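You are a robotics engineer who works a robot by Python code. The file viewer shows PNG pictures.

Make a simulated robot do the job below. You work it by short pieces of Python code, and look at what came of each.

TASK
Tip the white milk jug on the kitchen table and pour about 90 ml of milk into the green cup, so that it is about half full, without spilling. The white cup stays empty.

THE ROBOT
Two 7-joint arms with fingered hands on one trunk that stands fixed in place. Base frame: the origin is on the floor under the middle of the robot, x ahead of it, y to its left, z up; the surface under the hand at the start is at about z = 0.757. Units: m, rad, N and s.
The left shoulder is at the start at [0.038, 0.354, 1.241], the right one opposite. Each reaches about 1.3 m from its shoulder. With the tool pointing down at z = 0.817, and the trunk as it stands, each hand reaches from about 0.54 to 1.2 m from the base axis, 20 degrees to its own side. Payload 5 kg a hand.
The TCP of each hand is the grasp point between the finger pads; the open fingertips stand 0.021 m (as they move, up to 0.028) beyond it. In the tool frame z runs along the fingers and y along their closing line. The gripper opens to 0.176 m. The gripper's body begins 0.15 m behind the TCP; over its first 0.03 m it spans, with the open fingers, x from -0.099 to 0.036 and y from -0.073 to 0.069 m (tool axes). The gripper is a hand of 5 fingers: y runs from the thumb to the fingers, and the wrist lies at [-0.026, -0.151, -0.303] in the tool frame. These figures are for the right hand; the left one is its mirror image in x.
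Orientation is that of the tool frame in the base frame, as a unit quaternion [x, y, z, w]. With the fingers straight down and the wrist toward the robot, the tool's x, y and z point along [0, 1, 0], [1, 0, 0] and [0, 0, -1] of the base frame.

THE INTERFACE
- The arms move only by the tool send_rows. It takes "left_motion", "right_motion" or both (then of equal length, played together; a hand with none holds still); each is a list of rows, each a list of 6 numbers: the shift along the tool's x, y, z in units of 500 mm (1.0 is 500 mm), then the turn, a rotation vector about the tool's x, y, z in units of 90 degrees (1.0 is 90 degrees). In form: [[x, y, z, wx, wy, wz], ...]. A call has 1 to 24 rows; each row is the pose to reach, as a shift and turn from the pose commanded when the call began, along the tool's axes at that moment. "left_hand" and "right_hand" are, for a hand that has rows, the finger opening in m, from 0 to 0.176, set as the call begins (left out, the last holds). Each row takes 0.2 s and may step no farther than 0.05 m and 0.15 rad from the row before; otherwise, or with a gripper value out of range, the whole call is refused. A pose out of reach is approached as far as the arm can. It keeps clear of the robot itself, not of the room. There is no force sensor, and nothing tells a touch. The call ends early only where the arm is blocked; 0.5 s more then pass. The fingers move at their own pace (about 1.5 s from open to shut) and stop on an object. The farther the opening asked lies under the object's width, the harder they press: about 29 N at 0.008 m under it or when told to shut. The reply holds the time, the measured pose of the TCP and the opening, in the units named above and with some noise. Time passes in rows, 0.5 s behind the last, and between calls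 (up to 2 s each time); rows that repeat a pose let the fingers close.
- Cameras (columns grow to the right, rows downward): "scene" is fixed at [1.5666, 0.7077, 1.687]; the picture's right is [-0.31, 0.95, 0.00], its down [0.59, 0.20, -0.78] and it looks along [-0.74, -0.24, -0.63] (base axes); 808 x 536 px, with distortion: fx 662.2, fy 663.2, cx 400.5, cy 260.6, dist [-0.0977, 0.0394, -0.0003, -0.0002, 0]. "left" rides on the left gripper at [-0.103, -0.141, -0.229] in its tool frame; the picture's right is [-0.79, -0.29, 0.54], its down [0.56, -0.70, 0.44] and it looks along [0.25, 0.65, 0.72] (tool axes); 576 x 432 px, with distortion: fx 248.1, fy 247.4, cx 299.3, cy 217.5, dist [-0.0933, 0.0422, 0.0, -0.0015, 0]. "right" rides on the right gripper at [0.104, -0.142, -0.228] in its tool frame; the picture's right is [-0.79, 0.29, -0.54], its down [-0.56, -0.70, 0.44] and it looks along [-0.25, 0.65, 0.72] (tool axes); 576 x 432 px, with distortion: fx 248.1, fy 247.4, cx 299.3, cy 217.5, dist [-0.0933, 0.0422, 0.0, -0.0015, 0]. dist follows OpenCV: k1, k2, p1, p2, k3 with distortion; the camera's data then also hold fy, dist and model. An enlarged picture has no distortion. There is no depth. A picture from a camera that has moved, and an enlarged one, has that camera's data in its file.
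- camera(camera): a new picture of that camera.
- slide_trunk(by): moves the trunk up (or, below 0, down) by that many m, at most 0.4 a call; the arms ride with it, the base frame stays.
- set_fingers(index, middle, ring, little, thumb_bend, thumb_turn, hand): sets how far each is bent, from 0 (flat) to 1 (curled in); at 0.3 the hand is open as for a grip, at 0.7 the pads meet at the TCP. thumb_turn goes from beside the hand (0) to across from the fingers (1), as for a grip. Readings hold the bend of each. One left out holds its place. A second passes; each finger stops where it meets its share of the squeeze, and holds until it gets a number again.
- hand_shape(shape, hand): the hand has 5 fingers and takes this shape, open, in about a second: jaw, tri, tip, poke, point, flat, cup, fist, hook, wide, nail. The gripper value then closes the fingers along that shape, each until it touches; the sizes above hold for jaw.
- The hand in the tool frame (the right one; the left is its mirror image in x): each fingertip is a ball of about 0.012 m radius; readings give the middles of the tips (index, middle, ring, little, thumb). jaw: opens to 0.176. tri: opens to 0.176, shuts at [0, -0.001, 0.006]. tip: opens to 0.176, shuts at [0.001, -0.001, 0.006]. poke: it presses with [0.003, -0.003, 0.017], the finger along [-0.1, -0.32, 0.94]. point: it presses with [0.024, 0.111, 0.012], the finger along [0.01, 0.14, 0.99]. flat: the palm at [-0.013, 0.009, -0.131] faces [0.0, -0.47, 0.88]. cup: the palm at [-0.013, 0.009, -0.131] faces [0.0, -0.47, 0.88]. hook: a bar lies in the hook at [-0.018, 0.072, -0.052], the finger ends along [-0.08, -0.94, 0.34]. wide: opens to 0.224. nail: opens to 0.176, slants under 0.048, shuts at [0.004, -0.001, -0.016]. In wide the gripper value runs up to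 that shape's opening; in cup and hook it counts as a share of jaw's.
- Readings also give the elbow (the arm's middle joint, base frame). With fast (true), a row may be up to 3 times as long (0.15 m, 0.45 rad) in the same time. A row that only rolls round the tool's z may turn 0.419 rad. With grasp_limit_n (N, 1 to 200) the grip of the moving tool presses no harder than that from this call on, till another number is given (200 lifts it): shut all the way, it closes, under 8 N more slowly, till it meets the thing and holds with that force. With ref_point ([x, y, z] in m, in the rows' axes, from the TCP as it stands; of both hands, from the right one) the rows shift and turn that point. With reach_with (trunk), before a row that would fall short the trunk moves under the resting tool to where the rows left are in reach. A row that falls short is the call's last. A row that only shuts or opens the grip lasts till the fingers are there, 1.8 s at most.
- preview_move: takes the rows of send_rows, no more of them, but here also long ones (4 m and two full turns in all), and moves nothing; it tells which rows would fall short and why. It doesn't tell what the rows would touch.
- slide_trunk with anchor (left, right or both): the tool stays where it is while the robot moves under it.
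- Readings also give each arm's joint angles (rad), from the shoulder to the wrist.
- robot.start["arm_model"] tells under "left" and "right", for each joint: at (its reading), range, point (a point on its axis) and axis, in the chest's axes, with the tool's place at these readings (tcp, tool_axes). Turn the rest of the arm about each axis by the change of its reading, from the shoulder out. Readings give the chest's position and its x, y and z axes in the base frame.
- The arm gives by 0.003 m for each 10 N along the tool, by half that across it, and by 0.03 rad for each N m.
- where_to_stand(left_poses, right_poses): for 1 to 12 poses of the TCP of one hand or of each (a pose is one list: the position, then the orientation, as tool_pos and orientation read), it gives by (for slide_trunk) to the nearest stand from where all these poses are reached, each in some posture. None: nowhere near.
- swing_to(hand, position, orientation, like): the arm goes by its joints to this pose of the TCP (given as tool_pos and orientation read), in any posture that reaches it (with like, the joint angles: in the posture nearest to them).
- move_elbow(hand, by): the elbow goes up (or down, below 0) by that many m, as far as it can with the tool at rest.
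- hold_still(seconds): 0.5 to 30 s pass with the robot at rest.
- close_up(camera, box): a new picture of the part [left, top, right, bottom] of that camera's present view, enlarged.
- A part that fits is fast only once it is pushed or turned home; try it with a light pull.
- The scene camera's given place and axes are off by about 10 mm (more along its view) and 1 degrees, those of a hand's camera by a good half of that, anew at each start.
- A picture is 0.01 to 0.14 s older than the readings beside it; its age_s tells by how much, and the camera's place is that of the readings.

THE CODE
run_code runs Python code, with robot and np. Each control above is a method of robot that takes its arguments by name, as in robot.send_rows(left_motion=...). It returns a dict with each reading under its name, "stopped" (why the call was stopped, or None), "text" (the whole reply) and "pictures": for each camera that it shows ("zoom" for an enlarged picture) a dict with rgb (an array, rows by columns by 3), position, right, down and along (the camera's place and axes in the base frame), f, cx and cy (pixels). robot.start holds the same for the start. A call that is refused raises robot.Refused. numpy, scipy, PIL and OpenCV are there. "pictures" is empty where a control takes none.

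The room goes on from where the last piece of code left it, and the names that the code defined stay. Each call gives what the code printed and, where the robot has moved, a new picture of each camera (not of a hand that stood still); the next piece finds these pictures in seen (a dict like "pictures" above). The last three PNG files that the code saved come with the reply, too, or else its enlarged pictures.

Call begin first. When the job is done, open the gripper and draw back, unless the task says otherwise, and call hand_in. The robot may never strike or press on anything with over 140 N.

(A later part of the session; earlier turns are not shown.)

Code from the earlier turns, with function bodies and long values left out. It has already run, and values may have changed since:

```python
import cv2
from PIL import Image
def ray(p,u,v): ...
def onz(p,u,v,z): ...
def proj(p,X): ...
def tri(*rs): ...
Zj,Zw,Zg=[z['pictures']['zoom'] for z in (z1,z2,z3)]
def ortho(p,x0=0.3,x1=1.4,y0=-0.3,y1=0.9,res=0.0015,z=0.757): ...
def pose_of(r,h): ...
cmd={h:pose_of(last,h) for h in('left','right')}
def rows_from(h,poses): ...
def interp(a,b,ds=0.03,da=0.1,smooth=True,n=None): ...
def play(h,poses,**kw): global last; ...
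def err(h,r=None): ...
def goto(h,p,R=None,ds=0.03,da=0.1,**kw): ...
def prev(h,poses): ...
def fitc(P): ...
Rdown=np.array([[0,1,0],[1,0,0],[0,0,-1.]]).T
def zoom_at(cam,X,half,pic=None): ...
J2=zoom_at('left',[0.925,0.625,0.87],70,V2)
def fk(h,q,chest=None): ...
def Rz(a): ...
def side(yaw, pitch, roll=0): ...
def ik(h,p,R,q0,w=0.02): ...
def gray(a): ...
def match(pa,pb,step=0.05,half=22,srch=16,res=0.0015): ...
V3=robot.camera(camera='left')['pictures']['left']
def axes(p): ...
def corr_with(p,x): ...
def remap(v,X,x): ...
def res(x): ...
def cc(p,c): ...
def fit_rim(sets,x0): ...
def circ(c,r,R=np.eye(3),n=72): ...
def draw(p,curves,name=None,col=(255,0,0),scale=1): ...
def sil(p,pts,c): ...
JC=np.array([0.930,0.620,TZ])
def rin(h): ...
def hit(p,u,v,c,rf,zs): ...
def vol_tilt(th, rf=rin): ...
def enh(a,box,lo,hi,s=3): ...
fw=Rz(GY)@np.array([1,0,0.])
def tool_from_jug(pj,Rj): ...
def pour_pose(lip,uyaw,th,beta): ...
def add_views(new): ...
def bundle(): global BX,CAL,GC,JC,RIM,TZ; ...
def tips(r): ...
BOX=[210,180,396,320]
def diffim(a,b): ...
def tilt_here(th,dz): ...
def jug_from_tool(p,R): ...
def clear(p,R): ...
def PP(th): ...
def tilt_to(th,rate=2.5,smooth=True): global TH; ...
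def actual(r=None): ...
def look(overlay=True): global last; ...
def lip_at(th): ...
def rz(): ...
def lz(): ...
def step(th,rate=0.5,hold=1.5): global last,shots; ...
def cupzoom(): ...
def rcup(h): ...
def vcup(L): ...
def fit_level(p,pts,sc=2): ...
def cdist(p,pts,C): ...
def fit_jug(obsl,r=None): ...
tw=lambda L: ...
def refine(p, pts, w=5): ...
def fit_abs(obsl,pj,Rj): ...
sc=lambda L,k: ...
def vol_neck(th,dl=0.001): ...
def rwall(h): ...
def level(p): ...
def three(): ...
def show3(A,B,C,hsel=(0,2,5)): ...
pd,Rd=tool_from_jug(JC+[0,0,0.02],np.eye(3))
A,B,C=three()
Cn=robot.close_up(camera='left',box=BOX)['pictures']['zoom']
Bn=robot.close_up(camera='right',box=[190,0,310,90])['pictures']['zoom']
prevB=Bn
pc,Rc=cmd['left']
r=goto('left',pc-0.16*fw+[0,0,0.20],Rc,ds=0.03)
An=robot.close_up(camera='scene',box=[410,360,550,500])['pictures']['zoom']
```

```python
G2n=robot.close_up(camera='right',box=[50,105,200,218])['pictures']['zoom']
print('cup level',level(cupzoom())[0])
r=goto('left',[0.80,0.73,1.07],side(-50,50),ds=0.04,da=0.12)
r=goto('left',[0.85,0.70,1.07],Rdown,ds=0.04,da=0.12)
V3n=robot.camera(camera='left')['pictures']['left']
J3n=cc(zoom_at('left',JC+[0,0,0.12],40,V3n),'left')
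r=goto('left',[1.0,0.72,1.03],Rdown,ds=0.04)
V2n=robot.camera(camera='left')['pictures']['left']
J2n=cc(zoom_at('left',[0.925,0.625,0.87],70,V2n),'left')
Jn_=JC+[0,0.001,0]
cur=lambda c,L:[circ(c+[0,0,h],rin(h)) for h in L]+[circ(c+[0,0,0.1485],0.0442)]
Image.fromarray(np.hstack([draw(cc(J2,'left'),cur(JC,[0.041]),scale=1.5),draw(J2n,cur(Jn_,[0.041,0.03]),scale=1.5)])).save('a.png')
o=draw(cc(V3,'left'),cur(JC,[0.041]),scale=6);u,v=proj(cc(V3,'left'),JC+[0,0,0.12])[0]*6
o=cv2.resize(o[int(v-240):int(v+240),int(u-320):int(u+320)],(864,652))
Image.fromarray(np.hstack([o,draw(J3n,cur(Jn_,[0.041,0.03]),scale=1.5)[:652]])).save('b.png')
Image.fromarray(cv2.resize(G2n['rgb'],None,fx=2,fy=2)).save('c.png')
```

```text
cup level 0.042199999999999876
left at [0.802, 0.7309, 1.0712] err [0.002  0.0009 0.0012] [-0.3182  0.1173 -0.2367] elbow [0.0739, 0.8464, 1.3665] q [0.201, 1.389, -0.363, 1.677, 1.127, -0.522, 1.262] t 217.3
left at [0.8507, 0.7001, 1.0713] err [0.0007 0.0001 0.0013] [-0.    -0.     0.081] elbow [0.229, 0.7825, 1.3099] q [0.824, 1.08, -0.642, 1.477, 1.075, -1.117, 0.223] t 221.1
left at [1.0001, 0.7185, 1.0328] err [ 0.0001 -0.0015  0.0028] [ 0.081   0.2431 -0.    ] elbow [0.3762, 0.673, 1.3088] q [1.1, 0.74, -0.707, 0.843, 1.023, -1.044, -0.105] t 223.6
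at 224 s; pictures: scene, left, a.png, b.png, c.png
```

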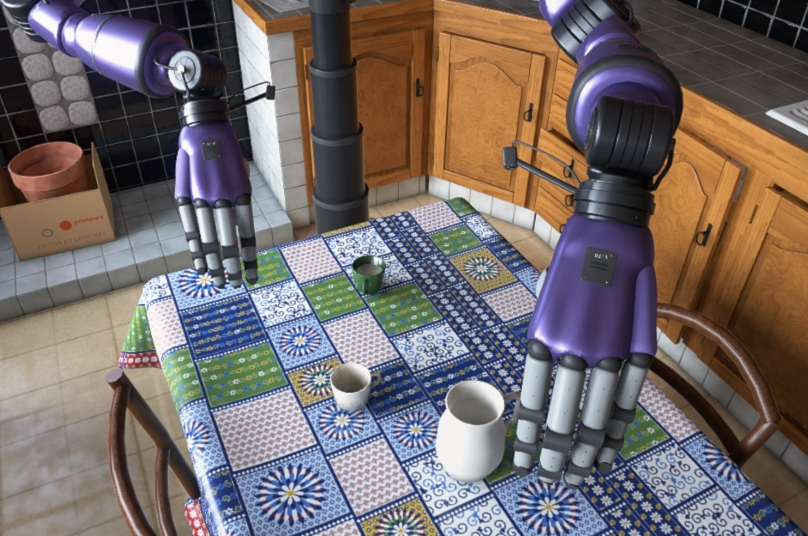

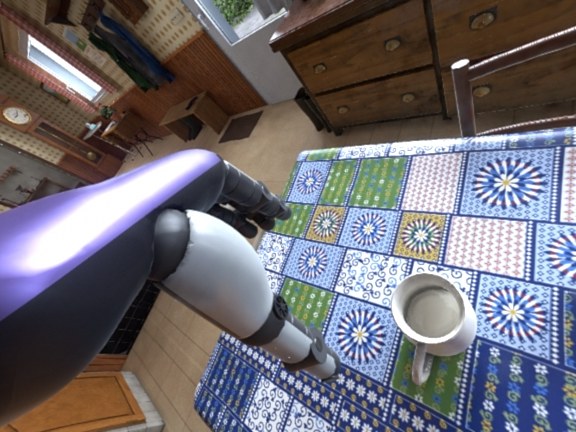

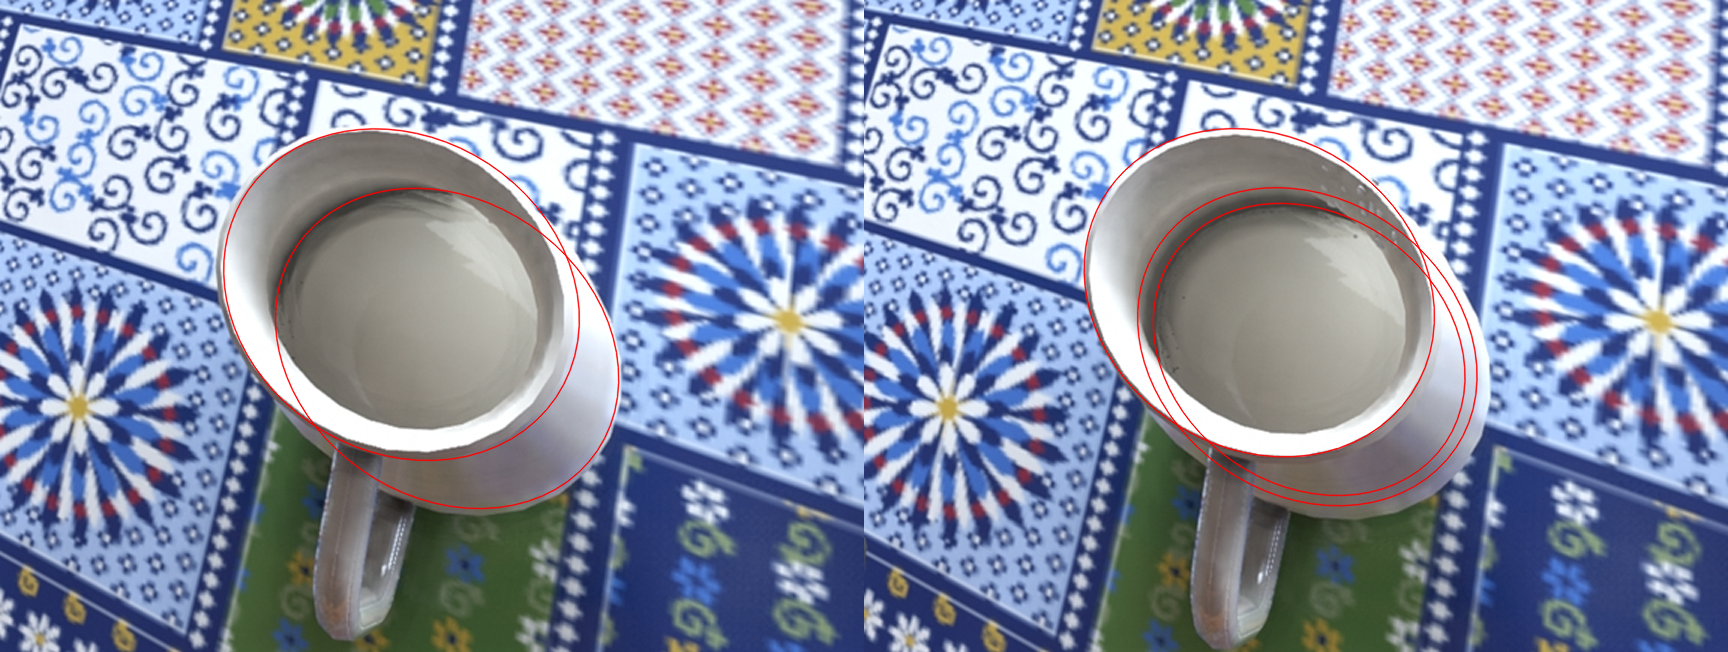

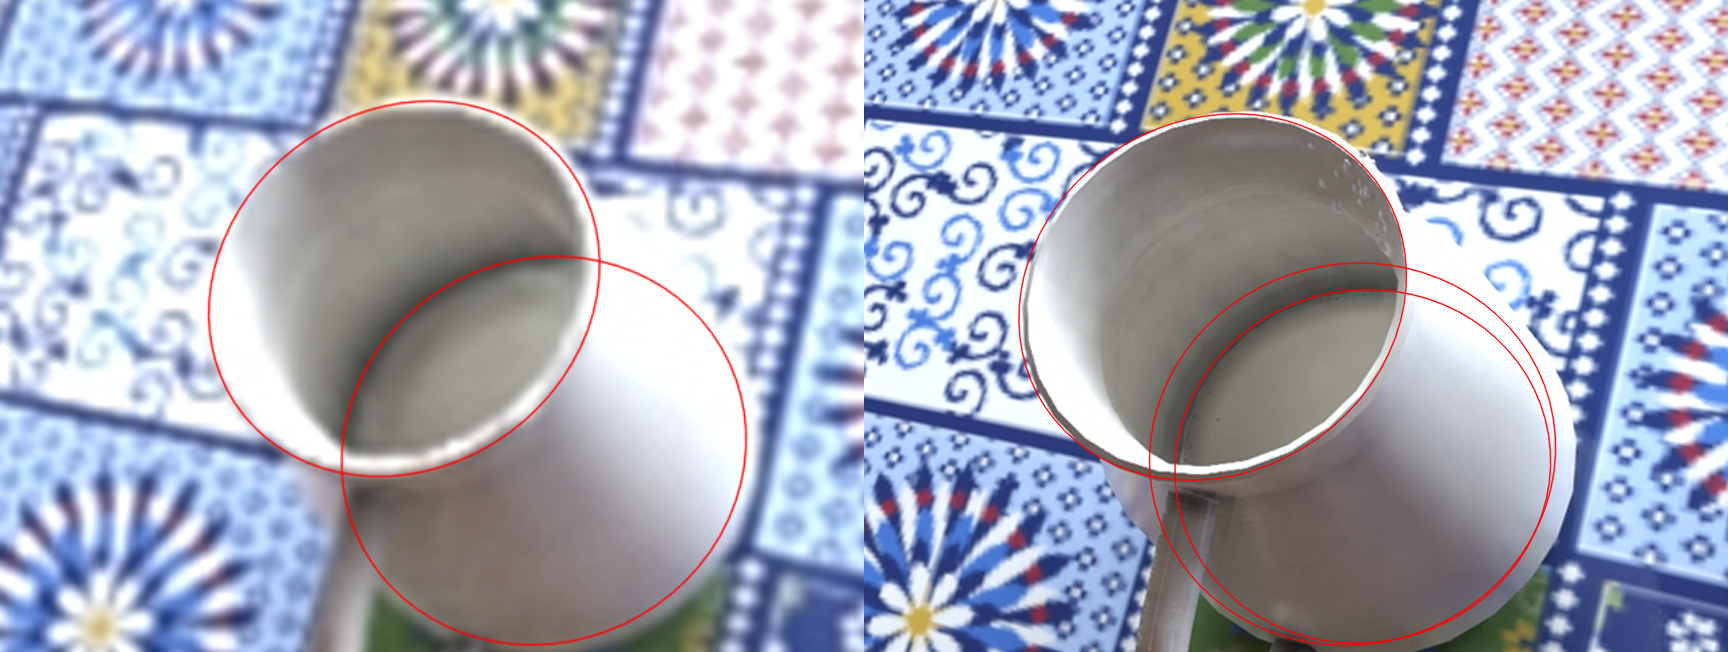

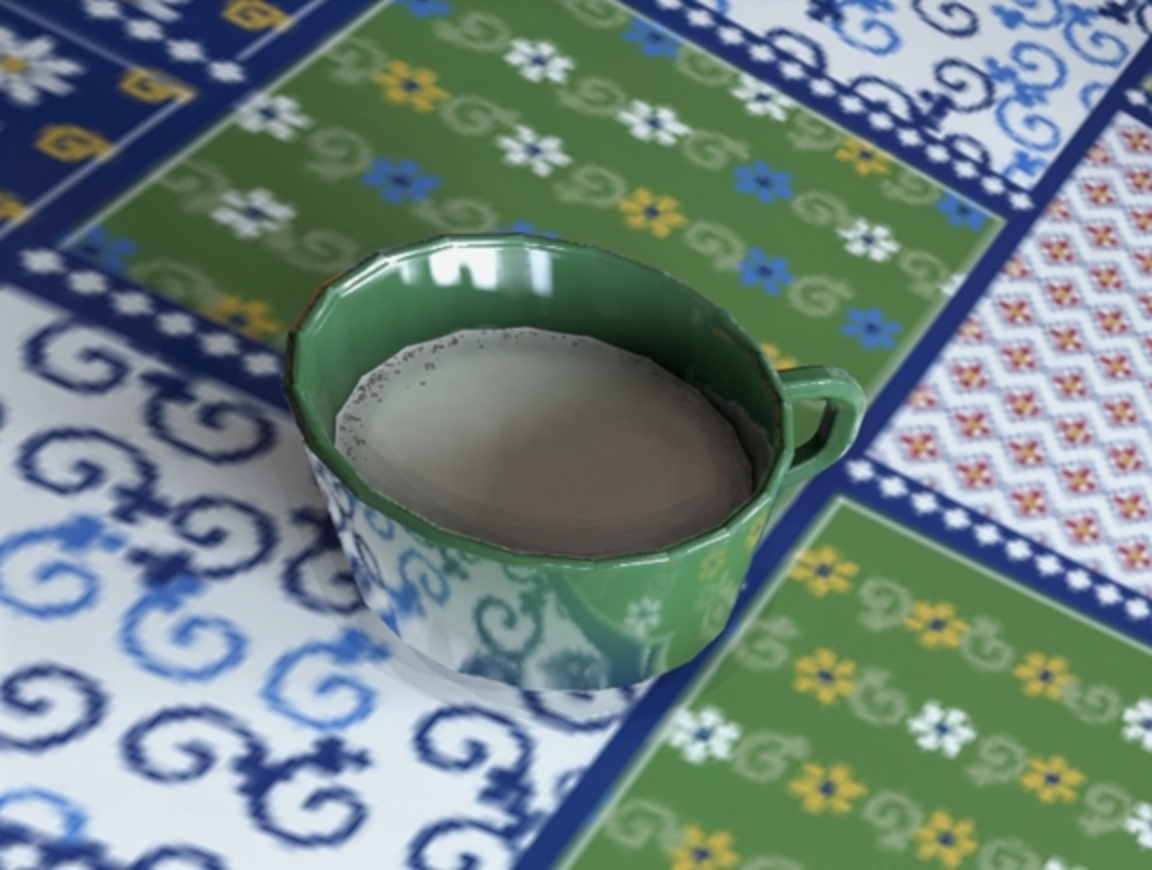

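```python
r=goto('left',[0.85,0.72,1.10],Rdown,ds=0.04)
r=goto('left',[0.60,0.70,1.12],Rdown,ds=0.04)
r=goto('right',[0.66,0.0,1.10],Rz(10)@Rdown,ds=0.03)
r=robot.hold_still(seconds=2);last=r
z=robot.close_up(camera='scene',box=[290,230,580,500])
```

```text
left at [0.8499, 0.7208, 1.1044] err [-0.0001  0.0008  0.0044] [ 0.081  -0.2431 -0.    ] elbow [0.2261, 0.7877, 1.323] q [0.86, 1.098, -0.627, 1.459, 1.11, -1.148, 0.183] t 228.2
left at [0.6018, 0.6998, 1.1238] err [ 0.0018 -0.0002  0.0038] [-0.1621 -0.3242  0.    ] elbow [0.0017, 0.8453, 1.5574] q [0.508, 1.81, -0.724, 2.075, 1.312, -0.682, 0.557] t 230.7
right at [0.6622, -0.0008, 1.1006] err [ 0.0022 -0.0008  0.0006] [-0.0454 -0.4106  0.1395] elbow [0.4824, -0.5115, 1.3473] q [1.319, 0.393, -1.422, 2.046, 0.721, -1.613, 1.379] t 233.7
at 236 s; pictures: scene, right, left, 248_zoom.png
```

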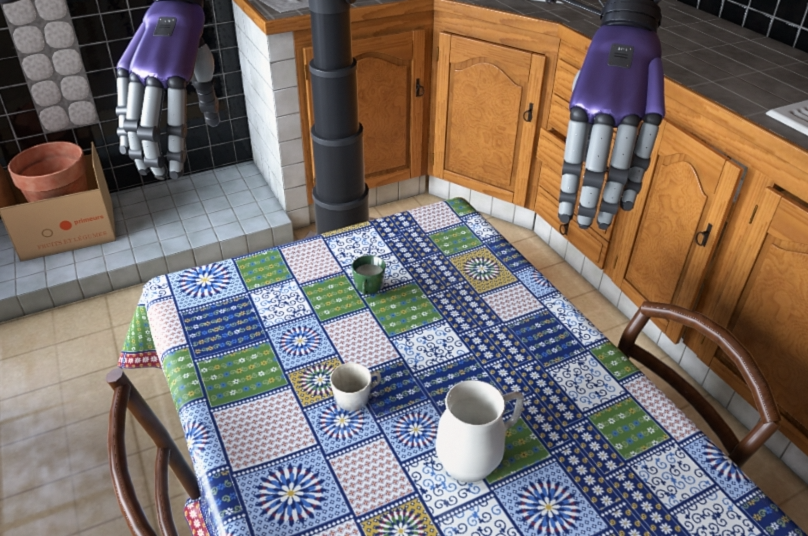

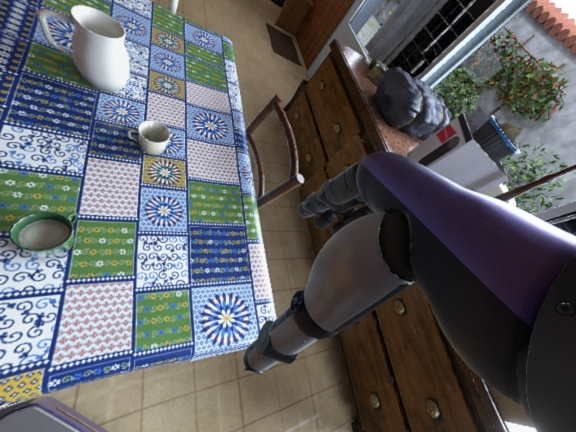

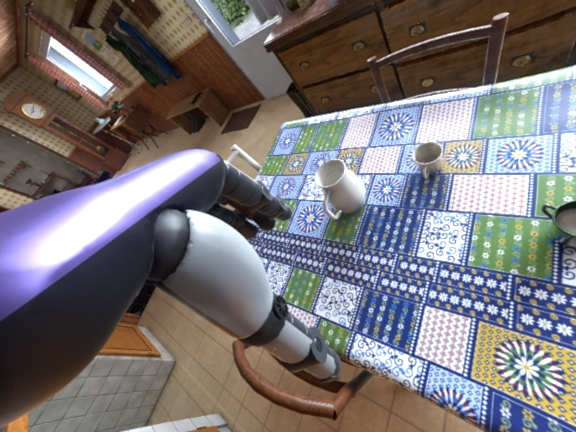

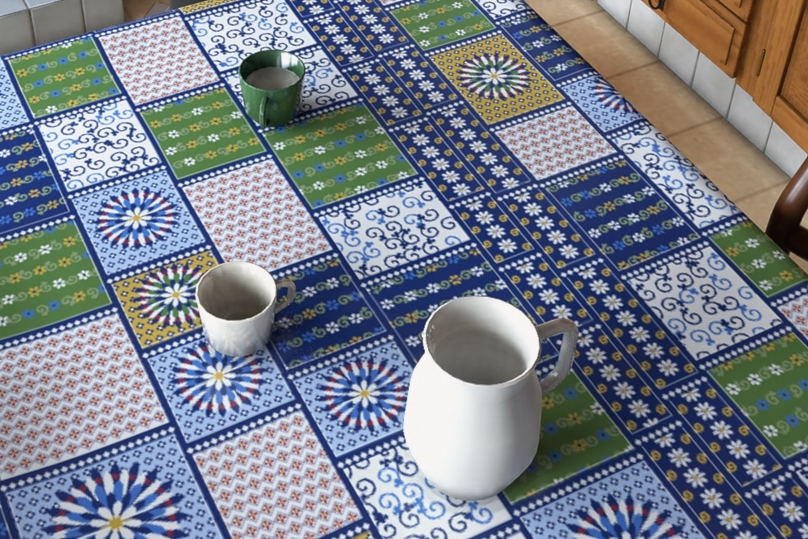

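Request:
hand_in()

```text
Handed in.
```

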